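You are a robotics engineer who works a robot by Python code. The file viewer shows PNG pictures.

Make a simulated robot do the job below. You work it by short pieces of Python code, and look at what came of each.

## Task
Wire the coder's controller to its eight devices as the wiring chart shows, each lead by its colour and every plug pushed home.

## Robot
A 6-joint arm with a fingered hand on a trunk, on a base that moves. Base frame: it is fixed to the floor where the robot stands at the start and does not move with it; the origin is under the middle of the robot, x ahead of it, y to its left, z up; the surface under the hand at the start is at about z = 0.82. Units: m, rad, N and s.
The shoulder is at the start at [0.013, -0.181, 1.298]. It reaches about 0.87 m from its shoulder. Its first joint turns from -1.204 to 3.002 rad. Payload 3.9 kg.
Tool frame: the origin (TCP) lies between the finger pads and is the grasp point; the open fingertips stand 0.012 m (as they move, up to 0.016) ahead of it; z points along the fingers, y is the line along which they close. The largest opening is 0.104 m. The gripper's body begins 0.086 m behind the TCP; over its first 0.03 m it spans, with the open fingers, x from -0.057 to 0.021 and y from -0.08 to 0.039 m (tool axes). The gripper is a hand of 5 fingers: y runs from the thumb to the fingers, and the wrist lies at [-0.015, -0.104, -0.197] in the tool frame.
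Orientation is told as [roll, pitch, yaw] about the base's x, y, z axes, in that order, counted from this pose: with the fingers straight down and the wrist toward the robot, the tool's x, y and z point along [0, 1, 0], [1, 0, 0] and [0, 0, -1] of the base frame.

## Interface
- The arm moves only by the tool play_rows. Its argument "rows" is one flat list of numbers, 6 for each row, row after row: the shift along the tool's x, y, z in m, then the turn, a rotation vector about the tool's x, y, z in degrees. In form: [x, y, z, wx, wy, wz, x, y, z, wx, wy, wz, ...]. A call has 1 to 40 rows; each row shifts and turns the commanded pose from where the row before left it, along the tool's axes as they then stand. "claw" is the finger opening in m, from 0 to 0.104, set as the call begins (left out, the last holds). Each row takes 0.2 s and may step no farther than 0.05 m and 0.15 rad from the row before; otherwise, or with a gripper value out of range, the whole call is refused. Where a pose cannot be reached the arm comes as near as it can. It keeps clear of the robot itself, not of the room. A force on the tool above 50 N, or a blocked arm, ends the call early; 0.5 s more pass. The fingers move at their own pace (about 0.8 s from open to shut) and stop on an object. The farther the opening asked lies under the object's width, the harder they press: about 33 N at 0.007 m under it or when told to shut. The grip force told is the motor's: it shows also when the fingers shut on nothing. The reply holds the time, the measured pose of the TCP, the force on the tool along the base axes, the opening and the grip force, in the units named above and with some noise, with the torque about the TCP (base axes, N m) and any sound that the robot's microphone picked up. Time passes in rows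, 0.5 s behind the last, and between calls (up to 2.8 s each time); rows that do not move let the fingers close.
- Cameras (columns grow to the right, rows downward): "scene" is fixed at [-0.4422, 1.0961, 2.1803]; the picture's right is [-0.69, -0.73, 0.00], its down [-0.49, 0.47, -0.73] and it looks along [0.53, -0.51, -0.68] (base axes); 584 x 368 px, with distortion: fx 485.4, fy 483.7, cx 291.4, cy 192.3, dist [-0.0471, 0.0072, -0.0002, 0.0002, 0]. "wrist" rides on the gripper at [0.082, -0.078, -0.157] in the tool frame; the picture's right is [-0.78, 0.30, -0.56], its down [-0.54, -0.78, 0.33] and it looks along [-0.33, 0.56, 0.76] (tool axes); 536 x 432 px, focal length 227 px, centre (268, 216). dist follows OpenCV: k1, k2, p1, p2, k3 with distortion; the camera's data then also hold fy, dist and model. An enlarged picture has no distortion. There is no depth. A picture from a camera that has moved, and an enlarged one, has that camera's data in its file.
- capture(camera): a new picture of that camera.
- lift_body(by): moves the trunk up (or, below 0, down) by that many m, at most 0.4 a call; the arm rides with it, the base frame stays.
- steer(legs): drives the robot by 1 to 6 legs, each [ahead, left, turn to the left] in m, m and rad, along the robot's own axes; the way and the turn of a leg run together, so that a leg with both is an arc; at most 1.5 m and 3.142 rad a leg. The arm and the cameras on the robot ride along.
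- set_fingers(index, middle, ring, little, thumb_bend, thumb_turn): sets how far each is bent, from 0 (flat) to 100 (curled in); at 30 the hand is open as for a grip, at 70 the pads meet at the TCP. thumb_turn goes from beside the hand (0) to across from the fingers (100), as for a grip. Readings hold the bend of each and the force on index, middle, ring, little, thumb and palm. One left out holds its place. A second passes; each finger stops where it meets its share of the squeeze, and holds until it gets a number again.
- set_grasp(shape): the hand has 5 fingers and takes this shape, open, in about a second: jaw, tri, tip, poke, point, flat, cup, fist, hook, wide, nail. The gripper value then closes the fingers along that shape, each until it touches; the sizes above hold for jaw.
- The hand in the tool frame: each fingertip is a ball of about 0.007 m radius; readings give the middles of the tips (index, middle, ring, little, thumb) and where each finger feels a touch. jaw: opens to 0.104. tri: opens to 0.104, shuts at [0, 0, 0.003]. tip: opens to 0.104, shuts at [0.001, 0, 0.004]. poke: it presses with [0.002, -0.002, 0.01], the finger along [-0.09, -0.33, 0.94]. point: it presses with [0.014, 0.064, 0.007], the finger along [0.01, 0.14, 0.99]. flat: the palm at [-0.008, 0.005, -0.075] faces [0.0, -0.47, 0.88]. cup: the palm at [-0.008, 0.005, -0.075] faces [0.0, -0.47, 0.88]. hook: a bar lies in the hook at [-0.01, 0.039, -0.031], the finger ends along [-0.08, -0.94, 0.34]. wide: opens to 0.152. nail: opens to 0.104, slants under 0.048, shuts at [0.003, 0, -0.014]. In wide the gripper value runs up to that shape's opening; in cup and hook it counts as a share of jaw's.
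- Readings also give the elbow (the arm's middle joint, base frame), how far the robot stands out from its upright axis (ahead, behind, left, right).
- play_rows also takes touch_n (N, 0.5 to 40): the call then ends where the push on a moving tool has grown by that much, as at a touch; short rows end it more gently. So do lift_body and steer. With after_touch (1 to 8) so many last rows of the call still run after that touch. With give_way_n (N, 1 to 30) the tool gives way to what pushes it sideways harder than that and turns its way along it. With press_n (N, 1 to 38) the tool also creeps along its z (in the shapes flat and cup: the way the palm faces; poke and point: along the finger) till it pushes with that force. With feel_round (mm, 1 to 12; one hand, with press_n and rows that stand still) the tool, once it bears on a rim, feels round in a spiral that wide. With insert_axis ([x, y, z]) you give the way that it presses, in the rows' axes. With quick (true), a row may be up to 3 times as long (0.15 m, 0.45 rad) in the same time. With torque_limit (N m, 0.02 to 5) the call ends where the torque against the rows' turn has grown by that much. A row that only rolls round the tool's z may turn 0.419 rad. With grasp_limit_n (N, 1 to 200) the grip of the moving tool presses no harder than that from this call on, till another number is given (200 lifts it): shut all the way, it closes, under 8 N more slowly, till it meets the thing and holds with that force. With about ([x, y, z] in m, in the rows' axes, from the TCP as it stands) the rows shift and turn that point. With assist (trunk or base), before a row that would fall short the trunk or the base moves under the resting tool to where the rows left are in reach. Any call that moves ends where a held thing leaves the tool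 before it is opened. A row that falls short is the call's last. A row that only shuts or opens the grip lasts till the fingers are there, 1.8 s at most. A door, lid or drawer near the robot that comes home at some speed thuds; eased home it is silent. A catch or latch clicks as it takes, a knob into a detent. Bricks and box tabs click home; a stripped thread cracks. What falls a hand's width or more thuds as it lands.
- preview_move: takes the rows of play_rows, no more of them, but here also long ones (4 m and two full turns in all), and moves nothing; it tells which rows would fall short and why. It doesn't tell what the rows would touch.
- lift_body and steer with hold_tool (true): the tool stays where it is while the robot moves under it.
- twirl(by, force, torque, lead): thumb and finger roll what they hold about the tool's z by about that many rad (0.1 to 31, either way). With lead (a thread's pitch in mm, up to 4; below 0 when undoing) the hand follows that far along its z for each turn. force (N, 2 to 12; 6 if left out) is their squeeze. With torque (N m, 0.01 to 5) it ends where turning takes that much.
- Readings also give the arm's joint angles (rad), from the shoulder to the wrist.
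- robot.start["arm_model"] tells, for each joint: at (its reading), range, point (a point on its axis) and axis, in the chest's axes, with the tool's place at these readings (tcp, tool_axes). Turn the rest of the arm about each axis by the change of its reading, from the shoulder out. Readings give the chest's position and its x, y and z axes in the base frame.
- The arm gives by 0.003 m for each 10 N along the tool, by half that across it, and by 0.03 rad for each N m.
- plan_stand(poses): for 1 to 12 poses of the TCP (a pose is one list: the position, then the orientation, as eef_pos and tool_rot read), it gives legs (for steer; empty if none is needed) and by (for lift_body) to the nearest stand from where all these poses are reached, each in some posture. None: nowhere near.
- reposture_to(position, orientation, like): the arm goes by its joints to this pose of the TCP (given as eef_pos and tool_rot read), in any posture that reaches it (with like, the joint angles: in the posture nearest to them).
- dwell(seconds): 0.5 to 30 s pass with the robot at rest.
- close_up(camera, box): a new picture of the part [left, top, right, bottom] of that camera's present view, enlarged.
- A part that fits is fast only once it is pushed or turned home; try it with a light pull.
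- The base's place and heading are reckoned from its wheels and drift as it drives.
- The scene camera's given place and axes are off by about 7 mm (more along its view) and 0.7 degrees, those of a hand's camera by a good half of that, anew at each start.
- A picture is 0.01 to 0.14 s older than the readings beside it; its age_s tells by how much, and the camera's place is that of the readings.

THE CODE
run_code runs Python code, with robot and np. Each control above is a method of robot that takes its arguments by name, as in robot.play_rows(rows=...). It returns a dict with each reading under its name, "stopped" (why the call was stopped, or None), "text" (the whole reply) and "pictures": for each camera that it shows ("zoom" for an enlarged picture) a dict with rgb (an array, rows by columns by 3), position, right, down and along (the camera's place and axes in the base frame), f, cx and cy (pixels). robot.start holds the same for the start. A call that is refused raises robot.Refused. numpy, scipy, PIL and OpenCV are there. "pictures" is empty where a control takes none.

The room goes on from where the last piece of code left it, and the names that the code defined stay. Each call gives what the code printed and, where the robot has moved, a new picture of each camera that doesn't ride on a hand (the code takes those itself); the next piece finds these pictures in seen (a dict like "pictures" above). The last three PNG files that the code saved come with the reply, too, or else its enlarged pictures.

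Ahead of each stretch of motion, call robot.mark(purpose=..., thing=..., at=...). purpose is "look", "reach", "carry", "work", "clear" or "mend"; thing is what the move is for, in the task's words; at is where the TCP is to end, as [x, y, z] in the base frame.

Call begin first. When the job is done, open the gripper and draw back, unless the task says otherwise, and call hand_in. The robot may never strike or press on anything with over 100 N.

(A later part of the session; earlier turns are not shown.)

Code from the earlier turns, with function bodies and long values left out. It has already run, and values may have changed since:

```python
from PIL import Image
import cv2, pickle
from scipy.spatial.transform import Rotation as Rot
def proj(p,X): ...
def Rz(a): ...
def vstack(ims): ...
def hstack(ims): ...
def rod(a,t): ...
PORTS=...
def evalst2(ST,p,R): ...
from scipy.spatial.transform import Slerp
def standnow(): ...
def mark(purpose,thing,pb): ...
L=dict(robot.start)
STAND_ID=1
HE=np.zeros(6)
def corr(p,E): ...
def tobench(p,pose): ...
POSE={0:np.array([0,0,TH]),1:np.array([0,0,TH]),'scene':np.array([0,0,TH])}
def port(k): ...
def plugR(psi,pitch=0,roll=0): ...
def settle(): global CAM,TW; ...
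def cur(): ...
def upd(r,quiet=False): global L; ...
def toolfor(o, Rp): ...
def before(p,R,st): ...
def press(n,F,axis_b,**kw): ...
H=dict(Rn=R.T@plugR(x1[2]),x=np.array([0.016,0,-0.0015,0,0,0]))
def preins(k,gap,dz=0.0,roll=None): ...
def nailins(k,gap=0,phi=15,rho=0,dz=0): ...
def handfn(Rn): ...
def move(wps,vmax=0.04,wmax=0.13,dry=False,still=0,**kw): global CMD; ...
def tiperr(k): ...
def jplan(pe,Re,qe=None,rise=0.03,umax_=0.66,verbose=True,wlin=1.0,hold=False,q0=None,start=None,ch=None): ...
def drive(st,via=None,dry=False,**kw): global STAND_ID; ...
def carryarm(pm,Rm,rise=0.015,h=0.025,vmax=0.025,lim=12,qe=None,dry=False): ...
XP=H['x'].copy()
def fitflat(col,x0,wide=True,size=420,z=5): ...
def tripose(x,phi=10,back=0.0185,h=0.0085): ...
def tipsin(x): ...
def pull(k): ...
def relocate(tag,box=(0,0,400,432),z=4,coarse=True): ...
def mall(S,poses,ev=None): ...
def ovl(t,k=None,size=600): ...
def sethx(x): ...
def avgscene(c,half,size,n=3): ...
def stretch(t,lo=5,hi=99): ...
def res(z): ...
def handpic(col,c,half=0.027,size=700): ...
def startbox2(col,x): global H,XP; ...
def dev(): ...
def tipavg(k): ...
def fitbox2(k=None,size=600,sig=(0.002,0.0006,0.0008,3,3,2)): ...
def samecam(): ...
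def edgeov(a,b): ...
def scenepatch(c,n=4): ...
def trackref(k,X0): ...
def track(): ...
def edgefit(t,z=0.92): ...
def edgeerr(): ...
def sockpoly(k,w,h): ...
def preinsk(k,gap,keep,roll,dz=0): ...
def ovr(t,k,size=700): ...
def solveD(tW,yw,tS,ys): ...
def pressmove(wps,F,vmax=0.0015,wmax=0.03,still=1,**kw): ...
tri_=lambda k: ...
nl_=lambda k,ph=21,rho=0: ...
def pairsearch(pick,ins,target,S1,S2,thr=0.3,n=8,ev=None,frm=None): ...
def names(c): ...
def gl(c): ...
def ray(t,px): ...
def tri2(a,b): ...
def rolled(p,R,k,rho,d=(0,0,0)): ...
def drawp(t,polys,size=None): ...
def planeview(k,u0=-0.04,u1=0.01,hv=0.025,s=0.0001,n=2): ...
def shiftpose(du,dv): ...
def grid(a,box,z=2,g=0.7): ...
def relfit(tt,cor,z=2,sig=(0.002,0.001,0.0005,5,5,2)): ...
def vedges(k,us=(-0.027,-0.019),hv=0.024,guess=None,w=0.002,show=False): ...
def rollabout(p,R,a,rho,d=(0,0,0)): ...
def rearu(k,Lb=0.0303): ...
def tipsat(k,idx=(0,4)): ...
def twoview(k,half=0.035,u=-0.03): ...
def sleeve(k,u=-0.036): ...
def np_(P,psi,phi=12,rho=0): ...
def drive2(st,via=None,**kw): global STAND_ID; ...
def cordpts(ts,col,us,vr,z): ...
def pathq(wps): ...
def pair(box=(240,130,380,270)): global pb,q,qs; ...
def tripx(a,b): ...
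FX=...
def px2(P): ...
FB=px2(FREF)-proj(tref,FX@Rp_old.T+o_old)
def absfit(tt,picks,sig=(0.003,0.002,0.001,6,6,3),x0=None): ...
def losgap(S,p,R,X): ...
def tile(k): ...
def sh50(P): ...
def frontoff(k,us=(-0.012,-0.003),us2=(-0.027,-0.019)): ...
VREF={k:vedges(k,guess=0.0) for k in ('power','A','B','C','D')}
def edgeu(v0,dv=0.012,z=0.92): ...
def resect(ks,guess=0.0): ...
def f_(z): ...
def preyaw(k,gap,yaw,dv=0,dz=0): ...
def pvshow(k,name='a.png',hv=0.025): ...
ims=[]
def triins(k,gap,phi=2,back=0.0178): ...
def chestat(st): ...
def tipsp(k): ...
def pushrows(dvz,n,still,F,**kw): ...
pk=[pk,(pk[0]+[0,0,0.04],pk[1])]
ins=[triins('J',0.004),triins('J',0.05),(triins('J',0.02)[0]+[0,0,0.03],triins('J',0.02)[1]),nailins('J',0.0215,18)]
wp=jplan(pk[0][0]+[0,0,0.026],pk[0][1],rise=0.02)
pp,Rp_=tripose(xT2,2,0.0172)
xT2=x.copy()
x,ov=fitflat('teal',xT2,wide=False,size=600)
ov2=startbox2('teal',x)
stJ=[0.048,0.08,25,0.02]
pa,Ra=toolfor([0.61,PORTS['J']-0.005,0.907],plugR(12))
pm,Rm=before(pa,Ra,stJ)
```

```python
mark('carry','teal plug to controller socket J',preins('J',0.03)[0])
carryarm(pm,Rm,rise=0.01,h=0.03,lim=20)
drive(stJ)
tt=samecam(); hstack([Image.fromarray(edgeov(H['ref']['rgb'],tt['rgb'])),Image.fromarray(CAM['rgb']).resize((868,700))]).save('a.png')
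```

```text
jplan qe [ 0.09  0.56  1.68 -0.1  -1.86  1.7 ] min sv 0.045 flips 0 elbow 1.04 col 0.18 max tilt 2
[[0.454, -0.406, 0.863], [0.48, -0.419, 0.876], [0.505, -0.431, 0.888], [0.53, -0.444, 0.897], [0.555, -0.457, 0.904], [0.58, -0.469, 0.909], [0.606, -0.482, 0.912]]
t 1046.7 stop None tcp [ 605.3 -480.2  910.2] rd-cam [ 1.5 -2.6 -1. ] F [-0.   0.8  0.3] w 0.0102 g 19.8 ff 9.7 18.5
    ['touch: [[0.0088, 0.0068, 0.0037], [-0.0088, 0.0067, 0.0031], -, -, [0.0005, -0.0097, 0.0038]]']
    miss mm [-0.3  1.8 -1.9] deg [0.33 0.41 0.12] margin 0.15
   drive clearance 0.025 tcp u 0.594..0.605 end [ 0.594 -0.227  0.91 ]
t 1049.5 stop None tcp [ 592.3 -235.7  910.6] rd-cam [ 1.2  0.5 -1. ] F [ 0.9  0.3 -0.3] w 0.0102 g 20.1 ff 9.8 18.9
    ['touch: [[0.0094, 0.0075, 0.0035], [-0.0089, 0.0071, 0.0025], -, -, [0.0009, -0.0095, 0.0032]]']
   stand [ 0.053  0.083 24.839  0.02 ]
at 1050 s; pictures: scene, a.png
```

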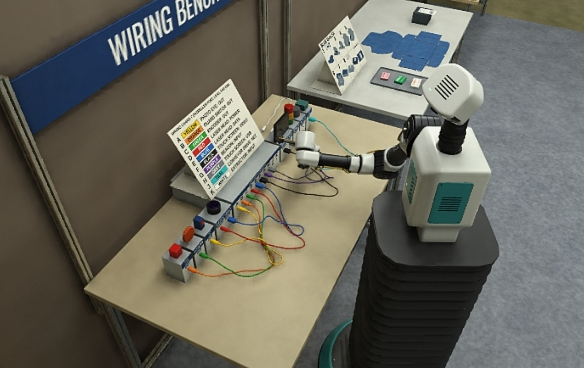

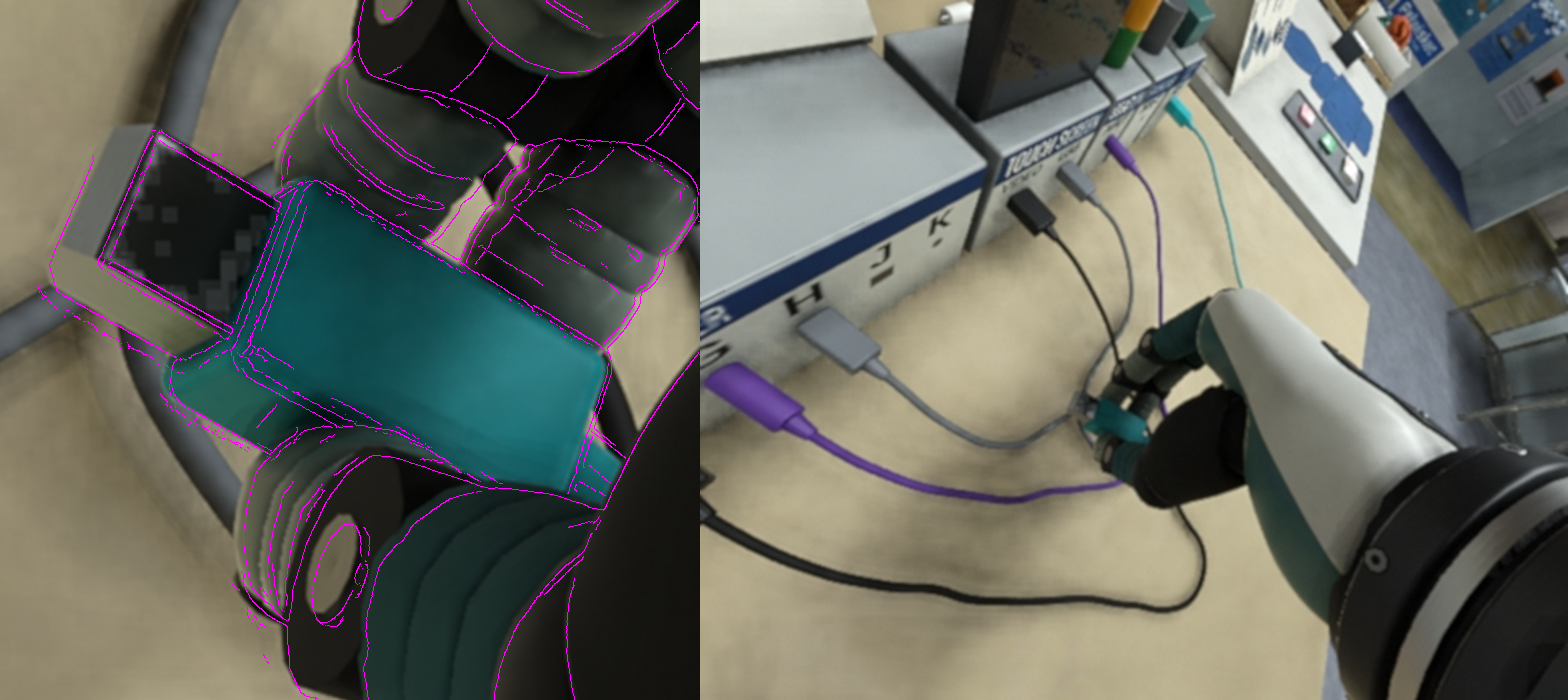

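```python
v=relocate('tJ'); settle(); print(standnow(),cur()[0])
print(VREF.keys())
tt=samecam(); grid(tt['rgb'],(0,100,700,550),g=0.55).save('a.png'); grid(H['ref']['rgb'],(0,100,700,550),g=0.55).save('b.png')
fn,mid=handfn(H['Rn']); o,Rq=fn(XP); print(((proj(tt,FX@Rq.T+o)+FB-[0,100])*2).round(0).tolist())
q=robot.close_up(camera='scene',box=[245,90,405,215])['pictures']['zoom']; Image.fromarray(q['rgb']).resize((1168,912)).save('c.png')
```

```text
coarse score 2.0 of 2: yaw 0.2 du -1 dv 7
located; shift mm [0.3 0.3] yaw -0.16 stand [ 0.052  0.09  24.878  0.02 ] resid dv,dz {'J': (-0.0, -0.1), 'K': (0.0, 0.1), 'extr': (2.4, 0.8)}
[ 0.052  0.09  24.878  0.02 ] [ 0.592 -0.228  0.911]
dict_keys(['power', 'A', 'B', 'C', 'D'])
[[312.0, 62.0], [203.0, 326.0], [556.0, 205.0], [465.0, 472.0], [355.0, 518.0], [624.0, 158.0], [339.0, 575.0], [1210.0, 517.0], [99.0, 328.0], [1137.0, 780.0]]
at 1050 s; pictures: a.png, b.png, c.png
```

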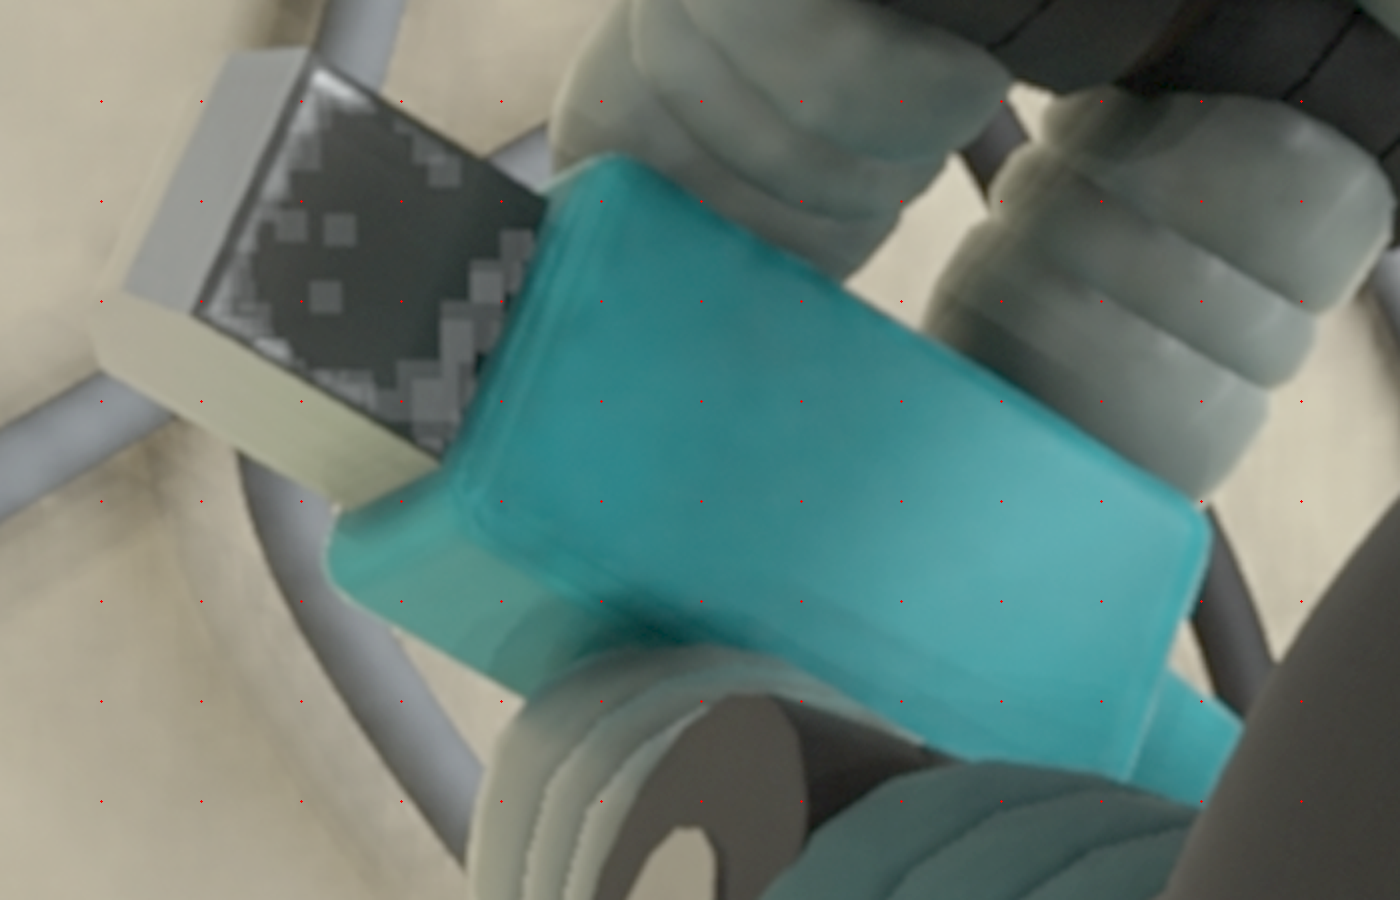

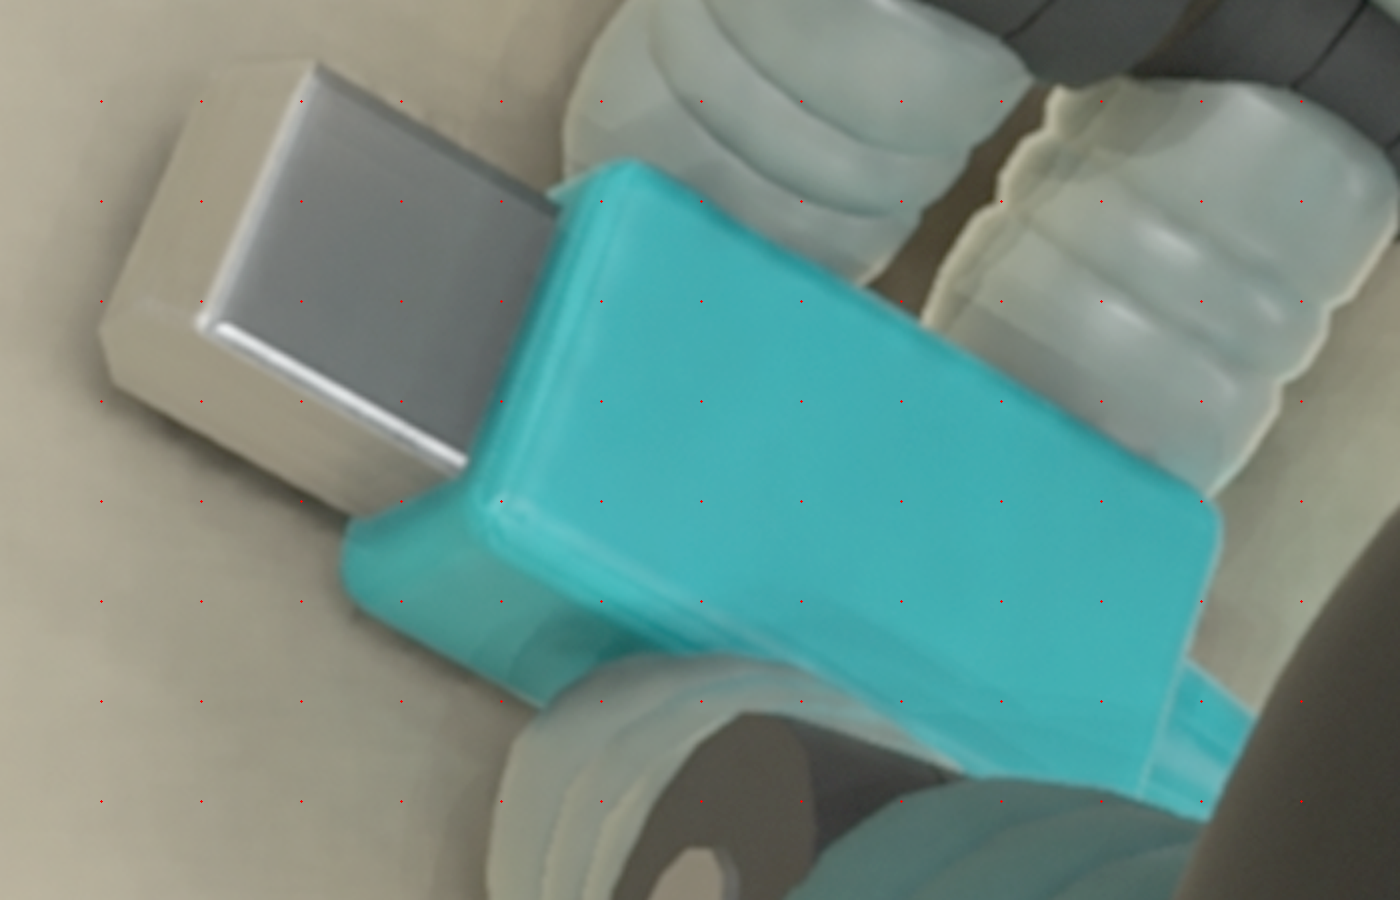

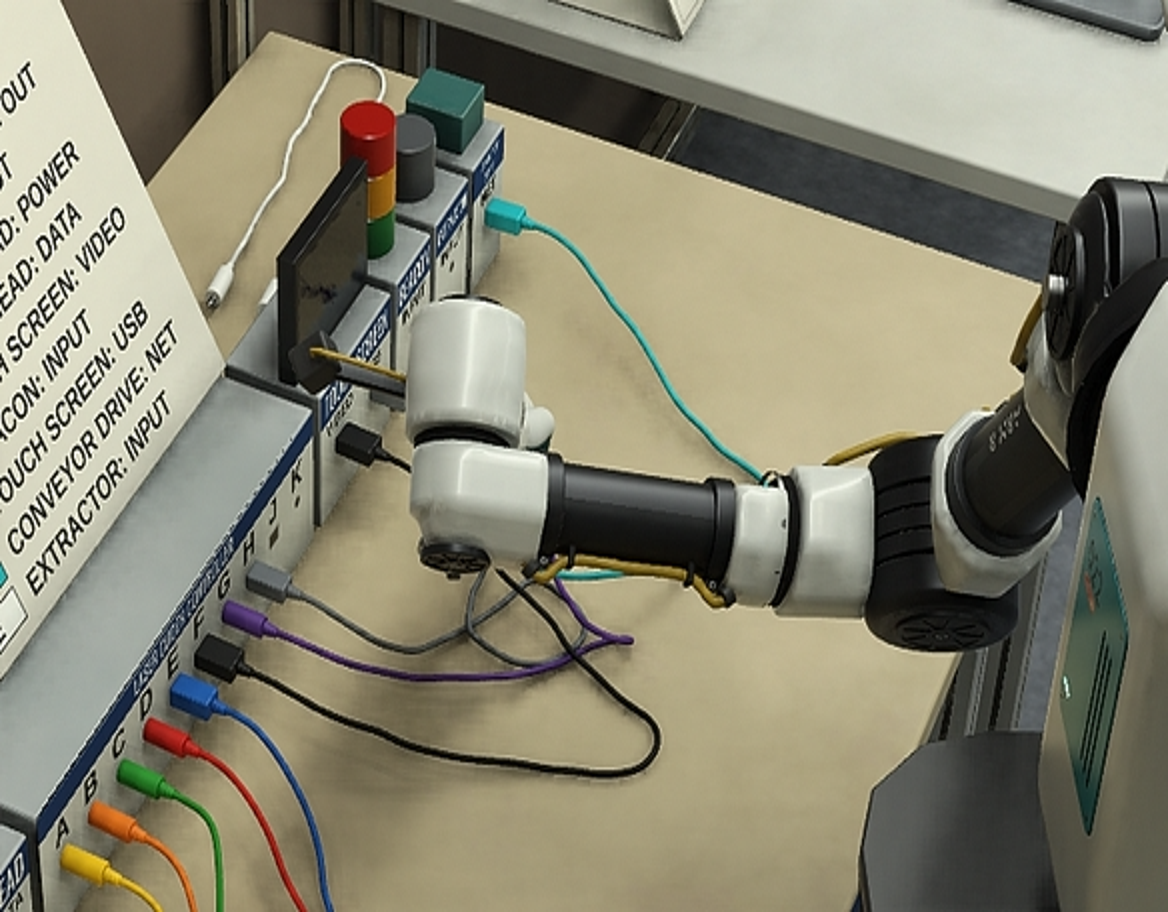

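```python
for k in ('F','G','H'):
    VREF[k]=vedges(k); print(k,(VREF[k][0]*1000).round(2),round(VREF[k][1],2))
picks=[(309,46),(193,315),(548,202),(442,463),(341,507),(614,153),(328,566),(1208,522),(90,320),(1133,775)]
xx=absfit(tt,picks); sethx(xx)
pm,Rm=preins('J',0.016,dz=0.0005); p,R=cur()
Rh=Slerp([0,1],Rot.from_matrix([R,Rm]))(0.8).as_matrix()
move([(np.array([0.652,pm[1]-0.002,0.897]),Rh,0.02),(pm+[-0.012,0,0.001],Rm,0.012),(pm,Rm,0.008)])
tiperr('J')
tt=samecam(); grid(tt['rgb'],(0,100,700,550),g=0.55).save('a.png')
fn,mid=handfn(H['Rn']); o,Rq=fn(H['x']); print(((proj(tt,FX@Rq.T+o)+FB-[0,100])*2).round(0).tolist())
print(resect(['G','H','F'])); print(edgeerr())
ims=[]
for k in ('G','H','J'):
    im=planeview(k,u0=-0.06,u1=0.008,hv=0.018); im=np.clip(im*1.3,0,255).astype(np.uint8); cv2.line(im,(0,180),(679,180),(255,0,255),1); cv2.line(im,(80,0),(80,359),(255,0,255),1); ims.append(Image.fromarray(im))
vstack(ims[::-1]).save('b.png')
```

```text
F [0.44  nan] 0.15
G [-0.62 -0.69] -0.03
H [-0.67  0.03] -0.21
x [17.1 -1.5 -1.7 -1.1 -0.9 -0.8] sd [0.2 0.3 0.6 0.3 0.8 0.8] res [-1.5  2.2 -1.6 -0.3  0.4 -1.   2.9  0.3  1.3  0.9  1.  -0.2  0.3  0.3 -0.3  0.1 -0.3 -1.7 -1.2  0.   0.2  0.2  0.4 -0.2 -0.1 -0.3]
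t 1052.4 stop None tcp [ 688.6 -216.5  875.6] rd-cam [ 3.7 -3.9  0.2] F [ 0.2 -0.3 -0.1] w 0.0102 g 20.1 ff 9.3 19.2
    ['touch: [[0.0088, 0.0075, 0.0039], [-0.0097, 0.0075, 0.0046], -, -, [-0.0002, -0.0107, 0.0033]]']
    miss mm [-0.6  3.9 -0.1] deg [-0.12 -0.18  0.2 ] margin 0.15
tip - socket mm [-16.6   4.    0.5] yaw,pitch,roll [ 0.2  0.2 -0.1]
[[304.0, 52.0], [188.0, 314.0], [549.0, 199.0], [450.0, 463.0], [344.0, 509.0], [617.0, 152.0], [328.0, 566.0], [1206.0, 522.0], [89.0, 314.0], [1126.0, 785.0]]
   G [2.64 2.39] -0.03
   H [2.82 0.8 ] -0.24
Traceback (most recent call last):
  File "code547", line 11, in <module>
    print(resect(['G','H','F'])); print(edgeerr())
          ~~~~~~^^^^^^^^^^^^^^^
  File "code490", line 14, in resect
    e,tn=vedges(k,guess=VREF[k][0][1]+guess,w=0.003); d=e-VREF[k][0]; print('  ',k,(d*1000).round(2),round(tn,2))
         ~~~~~~^^^^^^^^^^^^^^^^^^^^^^^^^^^^^^^^^^^^^
  File "code413", line 9, in vedges
    g=sg*half+(0 if guess is None else guess); m=np.abs(vv-g)<w; j=np.where(m)[0][q[m].argmax()]; ww=np.maximum(q[j-4:j+5]-q[j]*0.6,0); out.append((vv[j-4:j+5]@ww)/ww.sum()-sg*half)
                                                                                  ~~~~~~~~~~~^^
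ValueError: attempt to get argmax of an empty sequence
at 1052 s; pictures: scene, a.png
```

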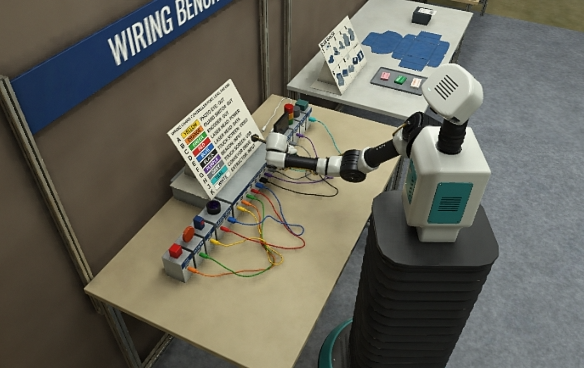

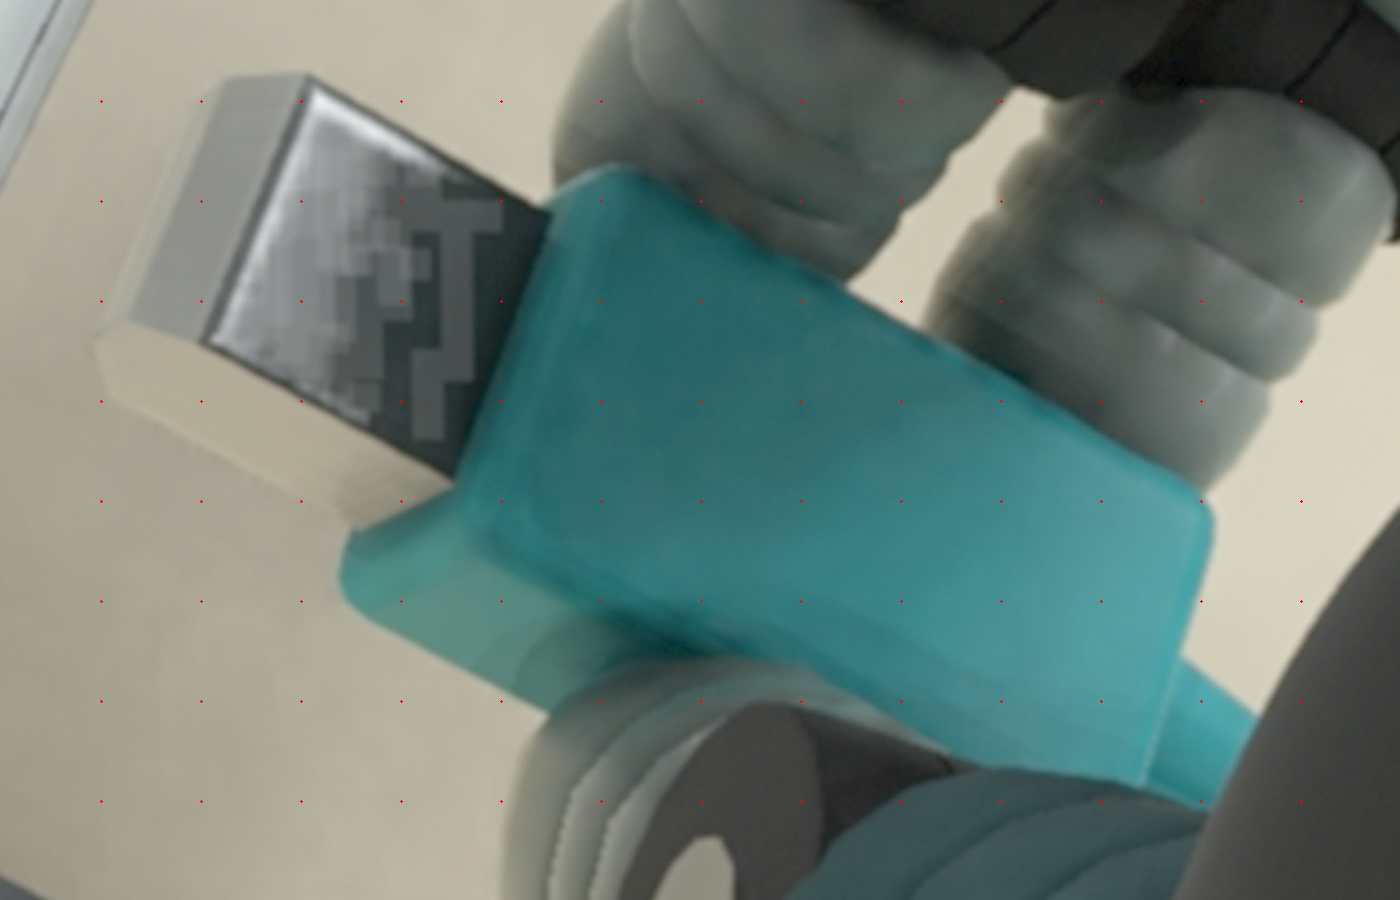

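```python
picks=[(306,73),(203,343),(552,211),(456,481),(356,530),(618,165),(339,585),(1213,518),(96,346),(1143,780)]
xx=absfit(tt,picks); sethx(xx); settle(); tiperr('J')
for k in ('G','H'): 
    e=vedges(k,guess=VREF[k][0][1]+0.002,w=0.003); print(k,((e[0]-VREF[k][0])*1000).round(2),e[1])
print(edgeerr())
ims=[]
for k in ('G','H','J'):
    im=planeview(k,u0=-0.06,u1=0.008,hv=0.018); im=np.clip(im*1.3,0,255).astype(np.uint8); cv2.line(im,(0,180),(679,180),(255,0,255),1); cv2.line(im,(80,0),(80,359),(255,0,255),1); ims.append(Image.fromarray(im))
vstack(ims[::-1]).save('b.png'); print(tobench(corr(CAM,HE),POSE[STAND_ID])['position'])
ts=stretch(avgscene(port('J')+[-0.025,0,0],0.045,900,n=4),1,99.5)
ovl(ts,'J',900).save('a.png')
```

```text
x [16.5 -1.6 -1.8  0.6 -0.5 -0.1] sd [0.2 0.2 0.5 0.4 0.7 0.8] res [-0.2  0.4 -1.4 -0.8  0.1  0.9  2.5  0.5 -0.3 -0.3  0.4  0.2  0.4  0.6 -0.1 -0.6 -0.  -1.1 -0.3  0.  -0.   0.1  0.3  0.1 -0.1 -0. ]
tip - socket mm [-17.1   4.8   0.5] yaw,pitch,roll [1.9 0.5 0.6]
G [2.64 2.39] -0.030860997341256656
H [2.81 0.8 ] -0.24352007134382198
(np.float64(-0.001650000000000432), np.float64(0.20639899291930983))
[ 0.761 -0.14   1.045]
at 1052 s; pictures: b.png, a.png
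```

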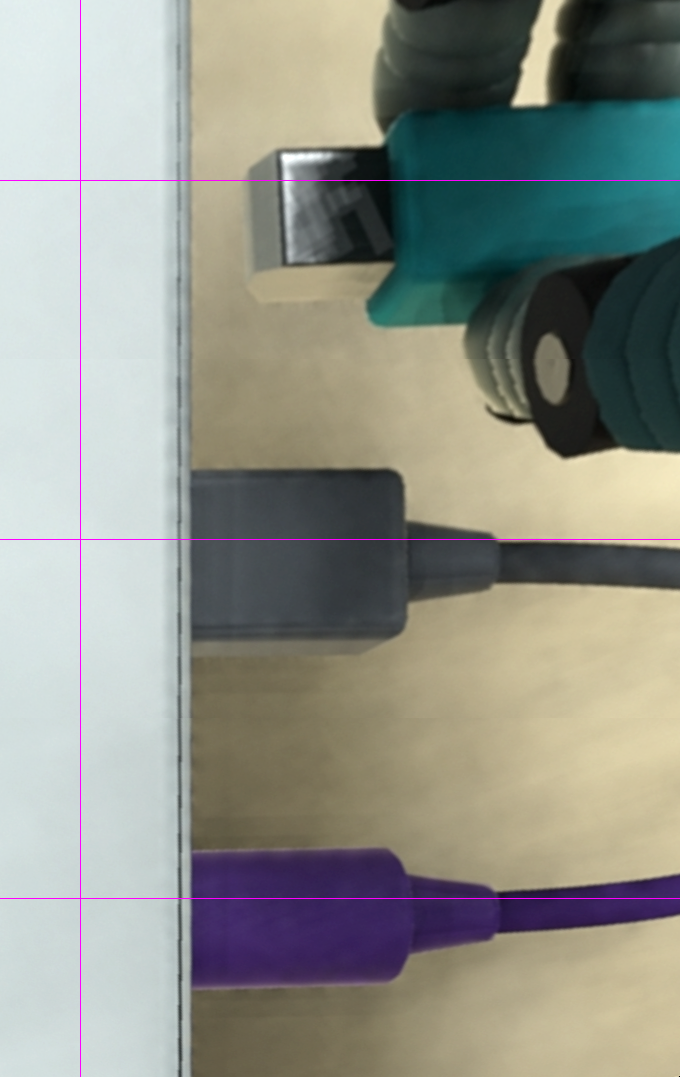

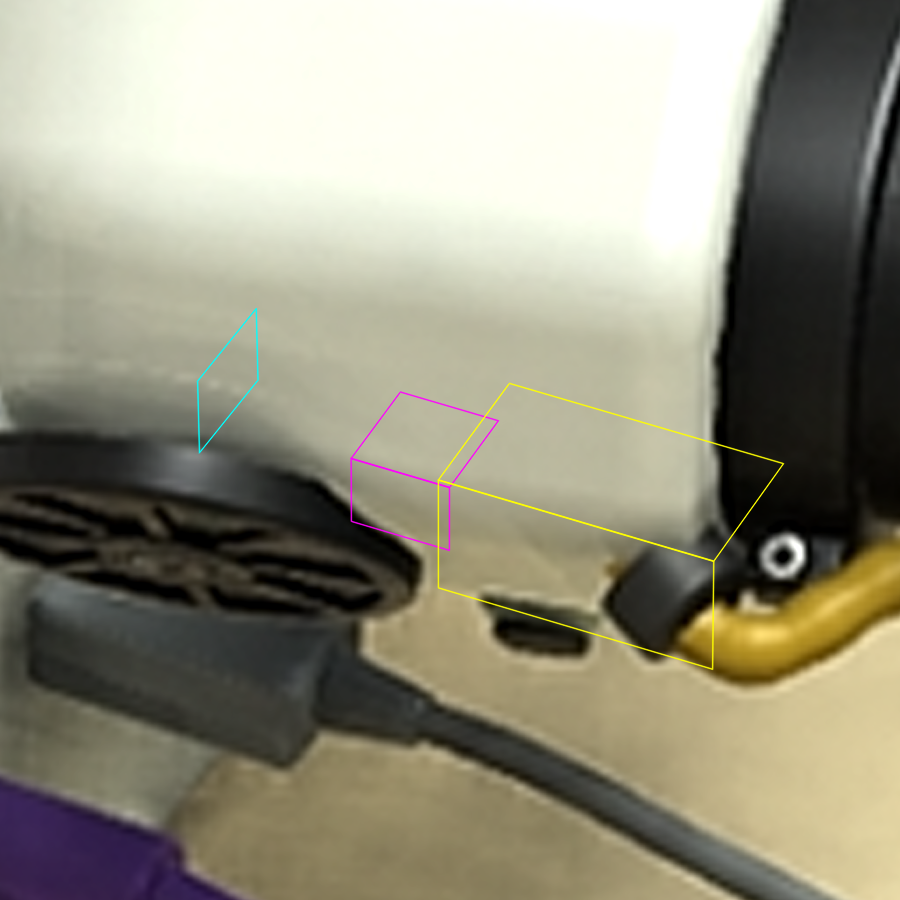

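```python
shiftpose(-0.0014,0.0023); e=tiperr('J'); p,R=cur(); tip=port('J')+e
Rr=Rz(np.radians(-1.9))@rod(np.array([0,1.,0]),np.radians(0.4)); R_=Rr@R; pr_=tip+Rr@(p-tip)+[0,-e[1],-0.0008]
mark('work','teal plug into controller socket J',pr_+[0.023,0,0])
move([(pr_+[0.008,0,0],R_),(pr_+[-e[0]-0.003,0,0],R_)],vmax=0.004,wmax=0.02,touch_n=4)
tiperr('J')
def nbr(ks,k0,g=0.0):
    for k in ks: 
        try:
            e=vedges(k,us=(-0.029,-0.023),guess=VREF[k][0][0]+g,w=0.003); print(k,((e[0]-VREF[k][0])*1000).round(2),round(e[1],2))
        except Exception as ex: print(k,'fail')
    print(edgeerr())
    ims=[]
    for k in list(ks)+[k0]:
        im=planeview(k,u0=-0.06,u1=0.008,hv=0.018); im=np.clip(im*1.3,0,255).astype(np.uint8); cv2.line(im,(0,180),(679,180),(255,0,255),1); cv2.line(im,(80,0),(80,359),(255,0,255),1); ims.append(Image.fromarray(im))
    vstack(ims[::-1]).save('b.png'); print(tobench(corr(CAM,HE),POSE[STAND_ID])['position'])
nbr(('G','H'),'J')
ts=stretch(avgscene(port('J')+[-0.025,0,0],0.045,900,n=4),1,99.5)
ovl(ts,'J',900).save('a.png')
```

```text
tip - socket mm [-15.7   2.5   0.5] yaw,pitch,roll [1.9 0.5 0.6]
t 1053.7 stop None tcp [ 703.  -220.4  875.5] rd-cam [ 0.9 -2.2 -0.4] F [-0.3 -0.2  0.8] w 0.0103 g 20.1 ff 10.3 20.2
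    ['touch: [[0.0093, 0.0059, 0.0041], [-0.0087, 0.0074, 0.0028], -, -, [0.0001, -0.0096, 0.0026]]']
    miss mm [ 0.3 -0.   0.5] deg [ 0.08  0.08 -0.18] margin 0.38
tip - socket mm [-2.7 -0.1  0.2] yaw,pitch,roll [-0.2  0.1  0.7]
G [-0.1  -0.27] 0.01
H [-0.   -1.47] -0.21
(np.float64(0.0015499999999992724), np.float64(0.3566558602185468))
[ 0.779 -0.147  1.044]
at 1054 s; pictures: scene, b.png, a.png
```

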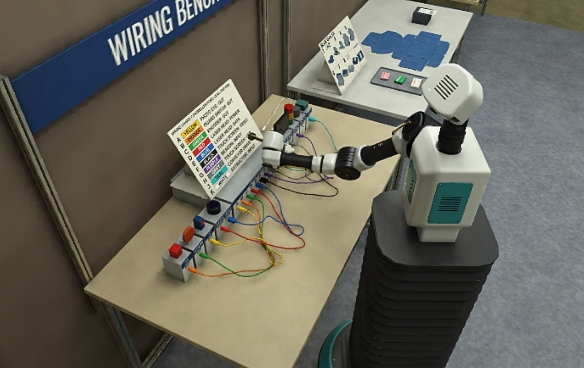

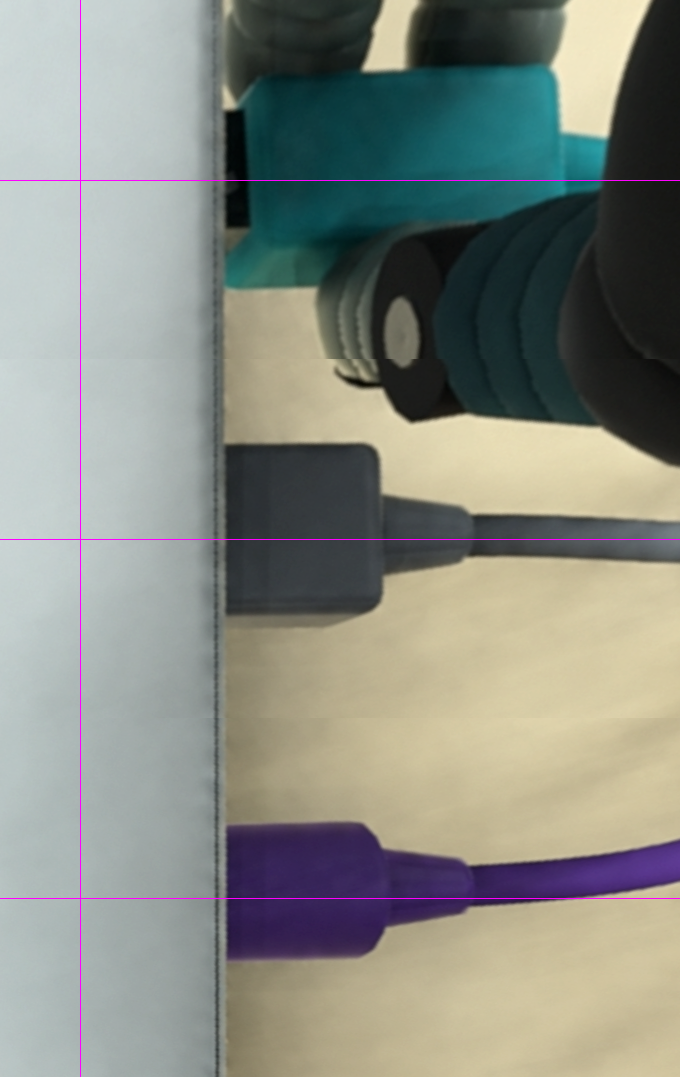

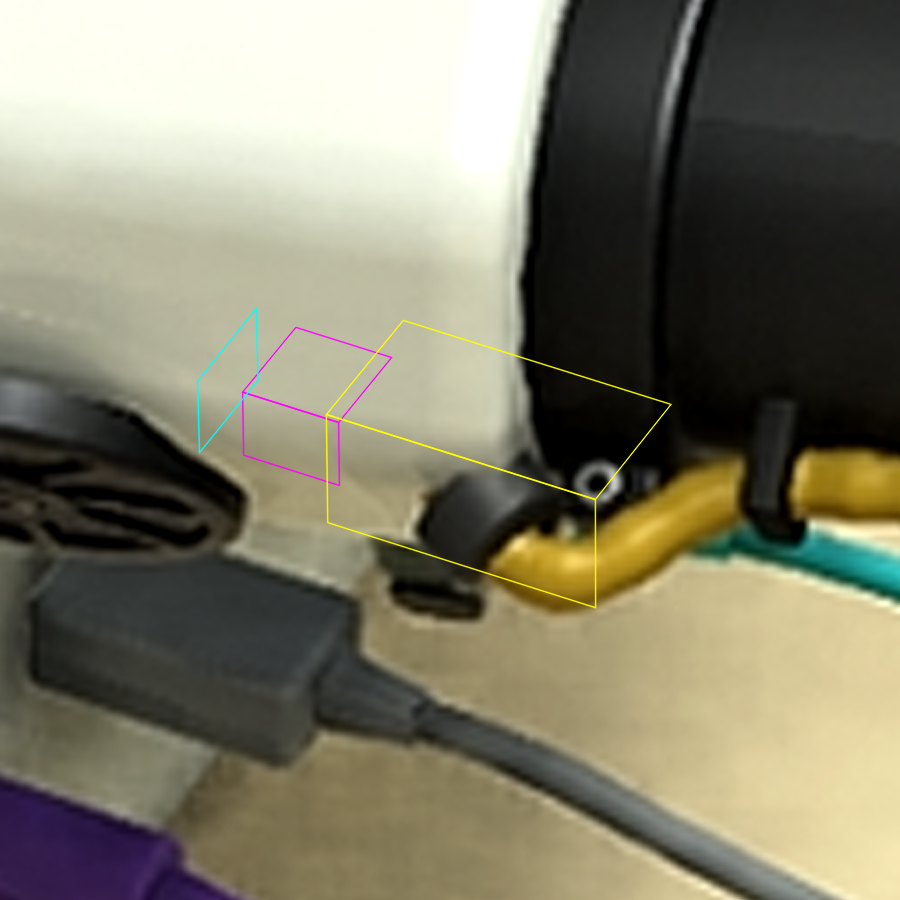

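```python
e=tiperr('J'); p,R=cur(); tip=port('J')+e; P0=p.copy()
Rr=Rz(np.radians(-1.6)); R_=Rr@R; pr_=tip+Rr@(p-tip)+[0,-0.0012,0.0001]
r=move([(pr_+[0.002,0,0],R_),(pr_+[0.009,0,0],R_)],vmax=0.002,wmax=0.02,touch_n=4.5)
tiperr('J'); print((cur()[0]-P0)*1000)
nbr(('G','H'),'J')
ts=stretch(avgscene(port('J')+[-0.025,0,0],0.045,900,n=4),1,99.5)
ovl(ts,'J',900).save('a.png')
```

```text
tip - socket mm [-2.7 -0.1  0.2] yaw,pitch,roll [-0.2  0.1  0.7]
t 1055.5 stop None tcp [ 710.9 -222.7  875.3] rd-cam [ 1.  -2.1 -1.1] F [-2.6 -1.2  0.7] w 0.0096 g 20.6 ff 10.2 17.9
    ['touch: [[0.0093, 0.005, 0.0032], [-0.0091, 0.0058, 0.0036], -, -, [-0.0003, -0.0126, 0.0017]]']
    miss mm [-1.1 -1.9 -0.3] deg [ 0.07  0.23 -0.11] margin 0.41
tip - socket mm [ 5.2 -3.3 -0.1] yaw,pitch,roll [-1.9 -0.2  0.7]
[ 7.921 -2.274 -0.18 ]
G [-0.86 -0.88] 0.04
H [-2.05 -2.02] -0.18
(np.float64(0.001399999999999295), np.float64(0.4517473643446814))
[ 0.79  -0.152  1.044]
at 1059 s; pictures: scene, b.png, a.png
```

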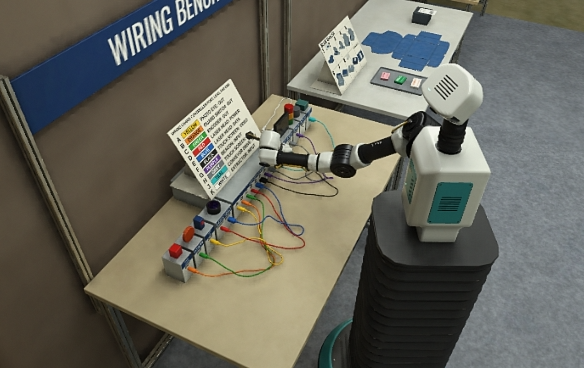

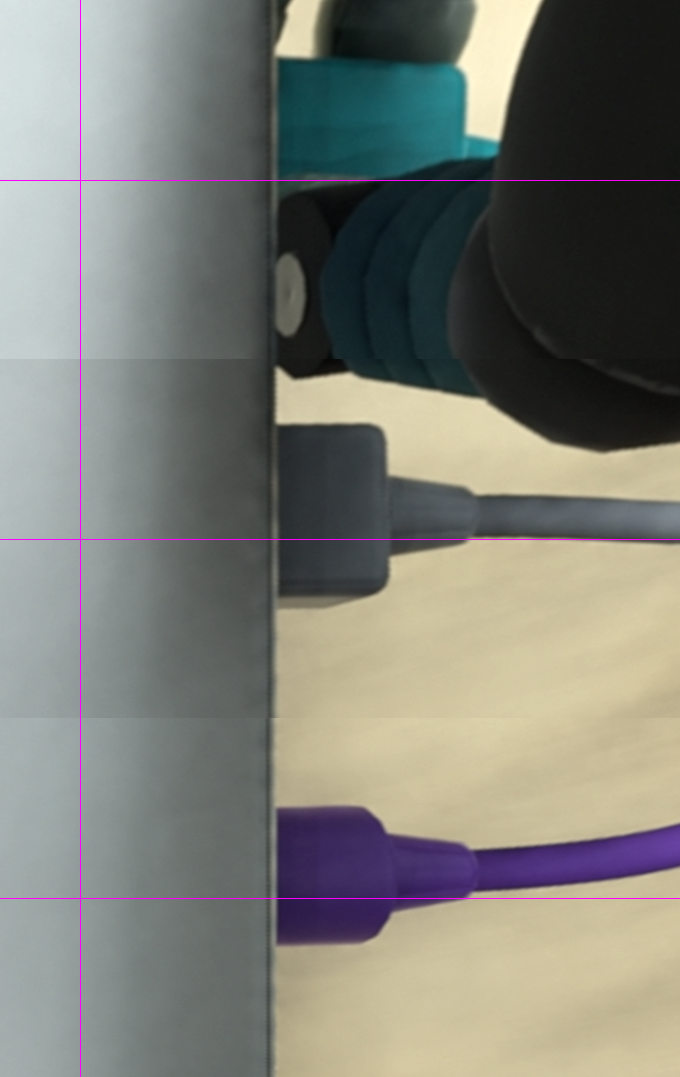

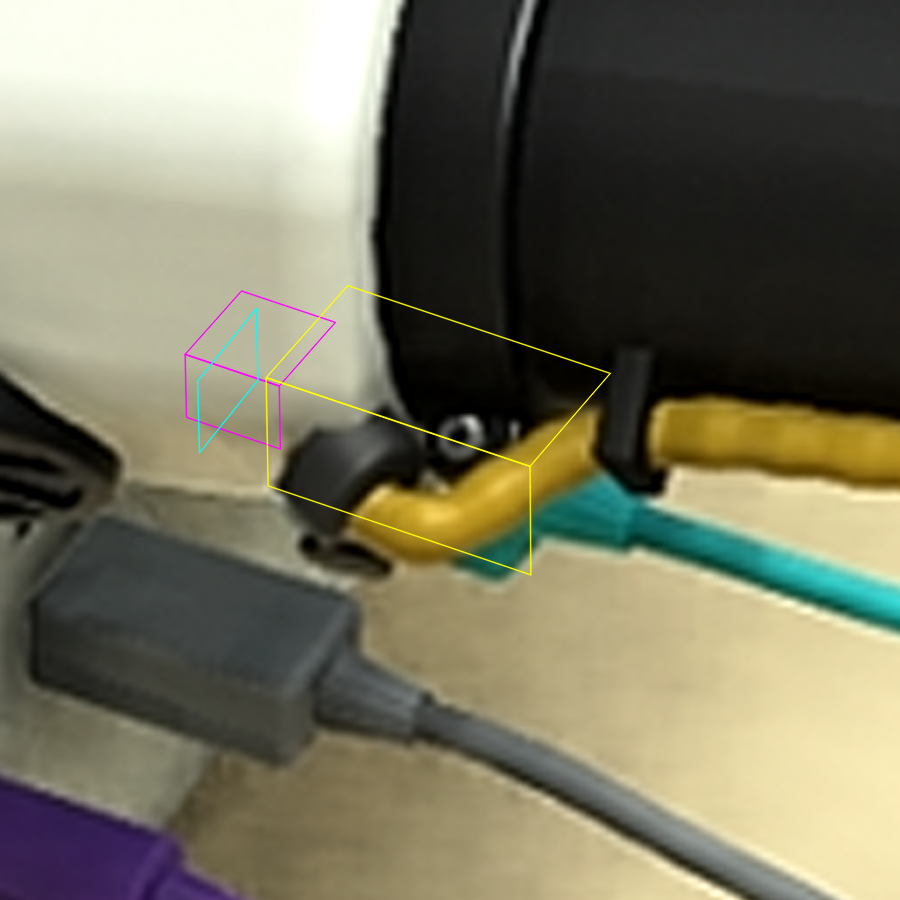

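```python
p,R=cur()
r=move([(p+[0.0042,0.0,0.0],R)],vmax=0.002,touch_n=8,still=2)
tiperr('J'); print((cur()[0]-P0)*1000)
nbr(('G','H'),'J')
ts=stretch(avgscene(port('J')+[-0.025,0,0],0.045,900,n=4),1,99.5)
ovl(ts,'J',900).save('a.png')
```

```text
t 1062.0 stop None tcp [ 712.8 -223.6  875.1] rd-cam [ 2.  -0.9  1. ] F [-5.1 -2.6  0.5] w 0.0082 g 20.5 ff 10.5 15.5
    ['mean force: [-4.11, -3.57, -0.13]', 'touch: [[0.0078, 0.0063, 0.004], [-0.0084, 0.0072, 0.0077], -, -, [-0.0008, -0.0103, 0.0019]]']
    miss mm [-2.3 -0.9 -0.3] deg [-0.02  0.09 -0.01] margin 0.45
tip - socket mm [ 7.1 -4.2 -0.4] yaw,pitch,roll [-1.9 -0.2  0.7]
[ 9.798 -3.193 -0.44 ]
G [-1.39 -1.35] 0.04
H [-1.52 -2.45] -0.17
(np.float64(-0.00025000000000056845), np.float64(0.463230491819394))
[ 0.792 -0.153  1.044]
at 1062 s; pictures: scene, b.png, a.png
```

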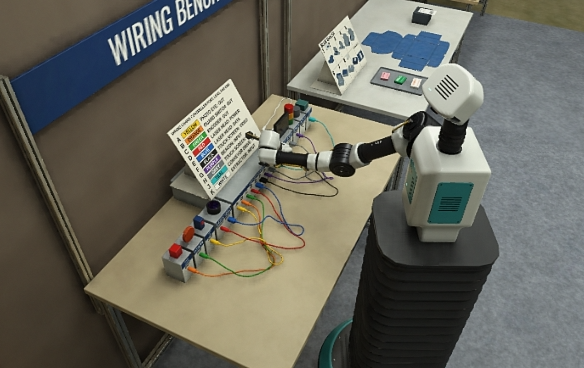

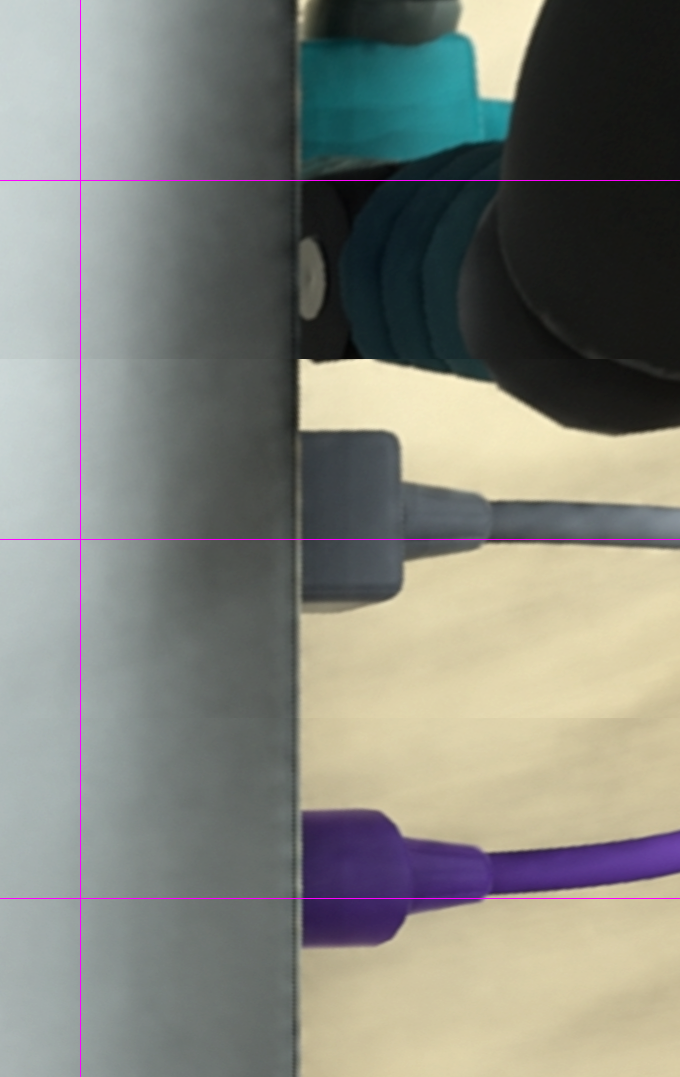

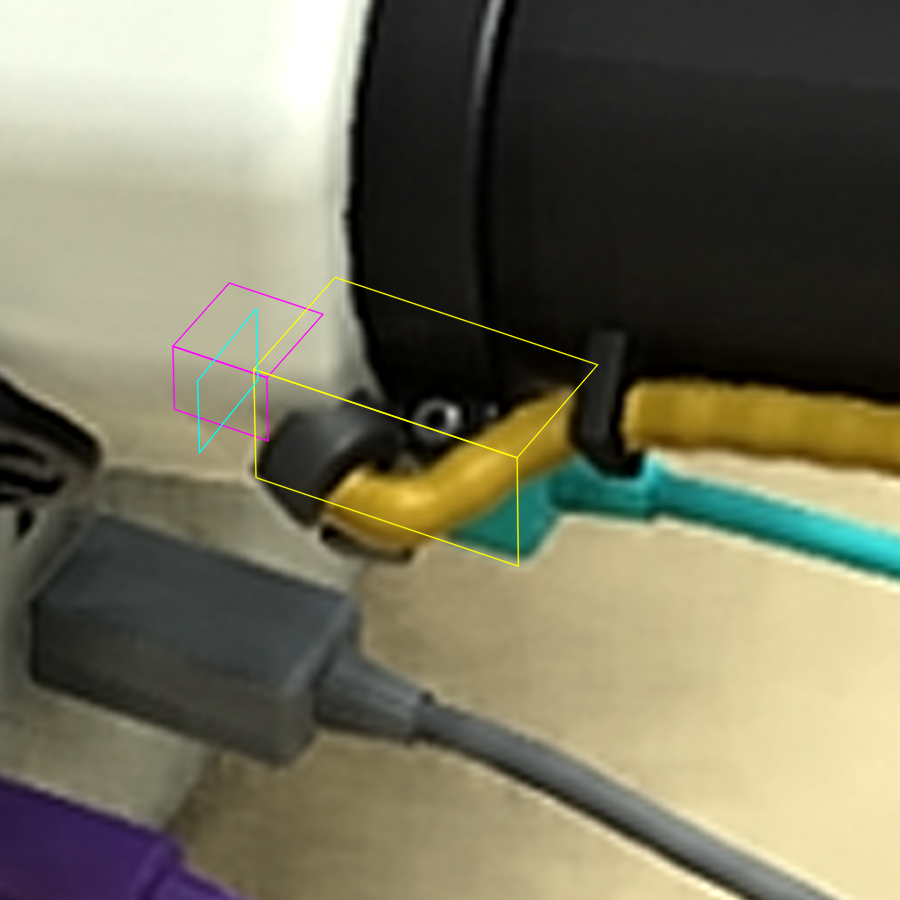

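```python
p,R=cur()
mark('clear','teal plug in controller socket J',p+[-0.02,0,0.03])
move([(p+[-0.0008,0.0018,0],R)],vmax=0.002)
upd(robot.play_rows(rows=[0.]*12,claw=0.017))
p,R=cur(); pn,Rn=nailins('J',0.006+0.0235,18,0)
move([(p+[-0.001,0,0.016],R,0.012),(np.array([pn[0],pn[1],p[2]+0.033]),Rn,0.02)],wmax=0.09)
pvshow('J',hv=0.045)
print(L['fingertips'])
```

```text
t 1063.1 stop None tcp [ 713.6 -221.5  873.9] rd-cam [ 0.9 -1.9  1.1] F [-3.  -3.2 -0.1] w 0.0085 g 19.6 ff 11.9 15.6
    ['touch: [[0.0076, 0.0062, 0.0043], [-0.0129, 0.0071, 0.0088], -, -, [-0.0007, -0.0101, 0.0022]]']
    miss mm [ 1.6  0.3 -1.2] deg [-0.03 -0.09  0.08] margin 0.44
t 1065.6 stop None tcp [ 713.2 -221.1  874.2] rd-cam [ 1.6 -2.4 -0.3] F [0.4 0.2 0. ] w 0.0171 g 0.1 ff 0.1 0.0
    ['mean force: [-0.24, -0.65, 0.31]']
t 1067.3 stop None tcp [ 692.  -218.3  908.9] rd-cam [ 1.6 -1.6  0.8] F [-0.6  0.5  0.6] w 0.0173 g 0.1 ff 0.0 0.0
    miss mm [1.8 0.9 1.6] deg [ 0.09 -0.43  0.2 ] margin 0.37
cam-port [-0.017  0.077  0.221] tcp-port [-0.043  0.002  0.038]
[[0.0096, 0.0151, 0.0036], [-0.0091, 0.0157, 0.0044], [-0.0244, -0.0075, -0.0545], [-0.0374, -0.0078, -0.0627], [0.0001, -0.0163, 0.0031]]
at 1067 s; pictures: scene, a.png
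```

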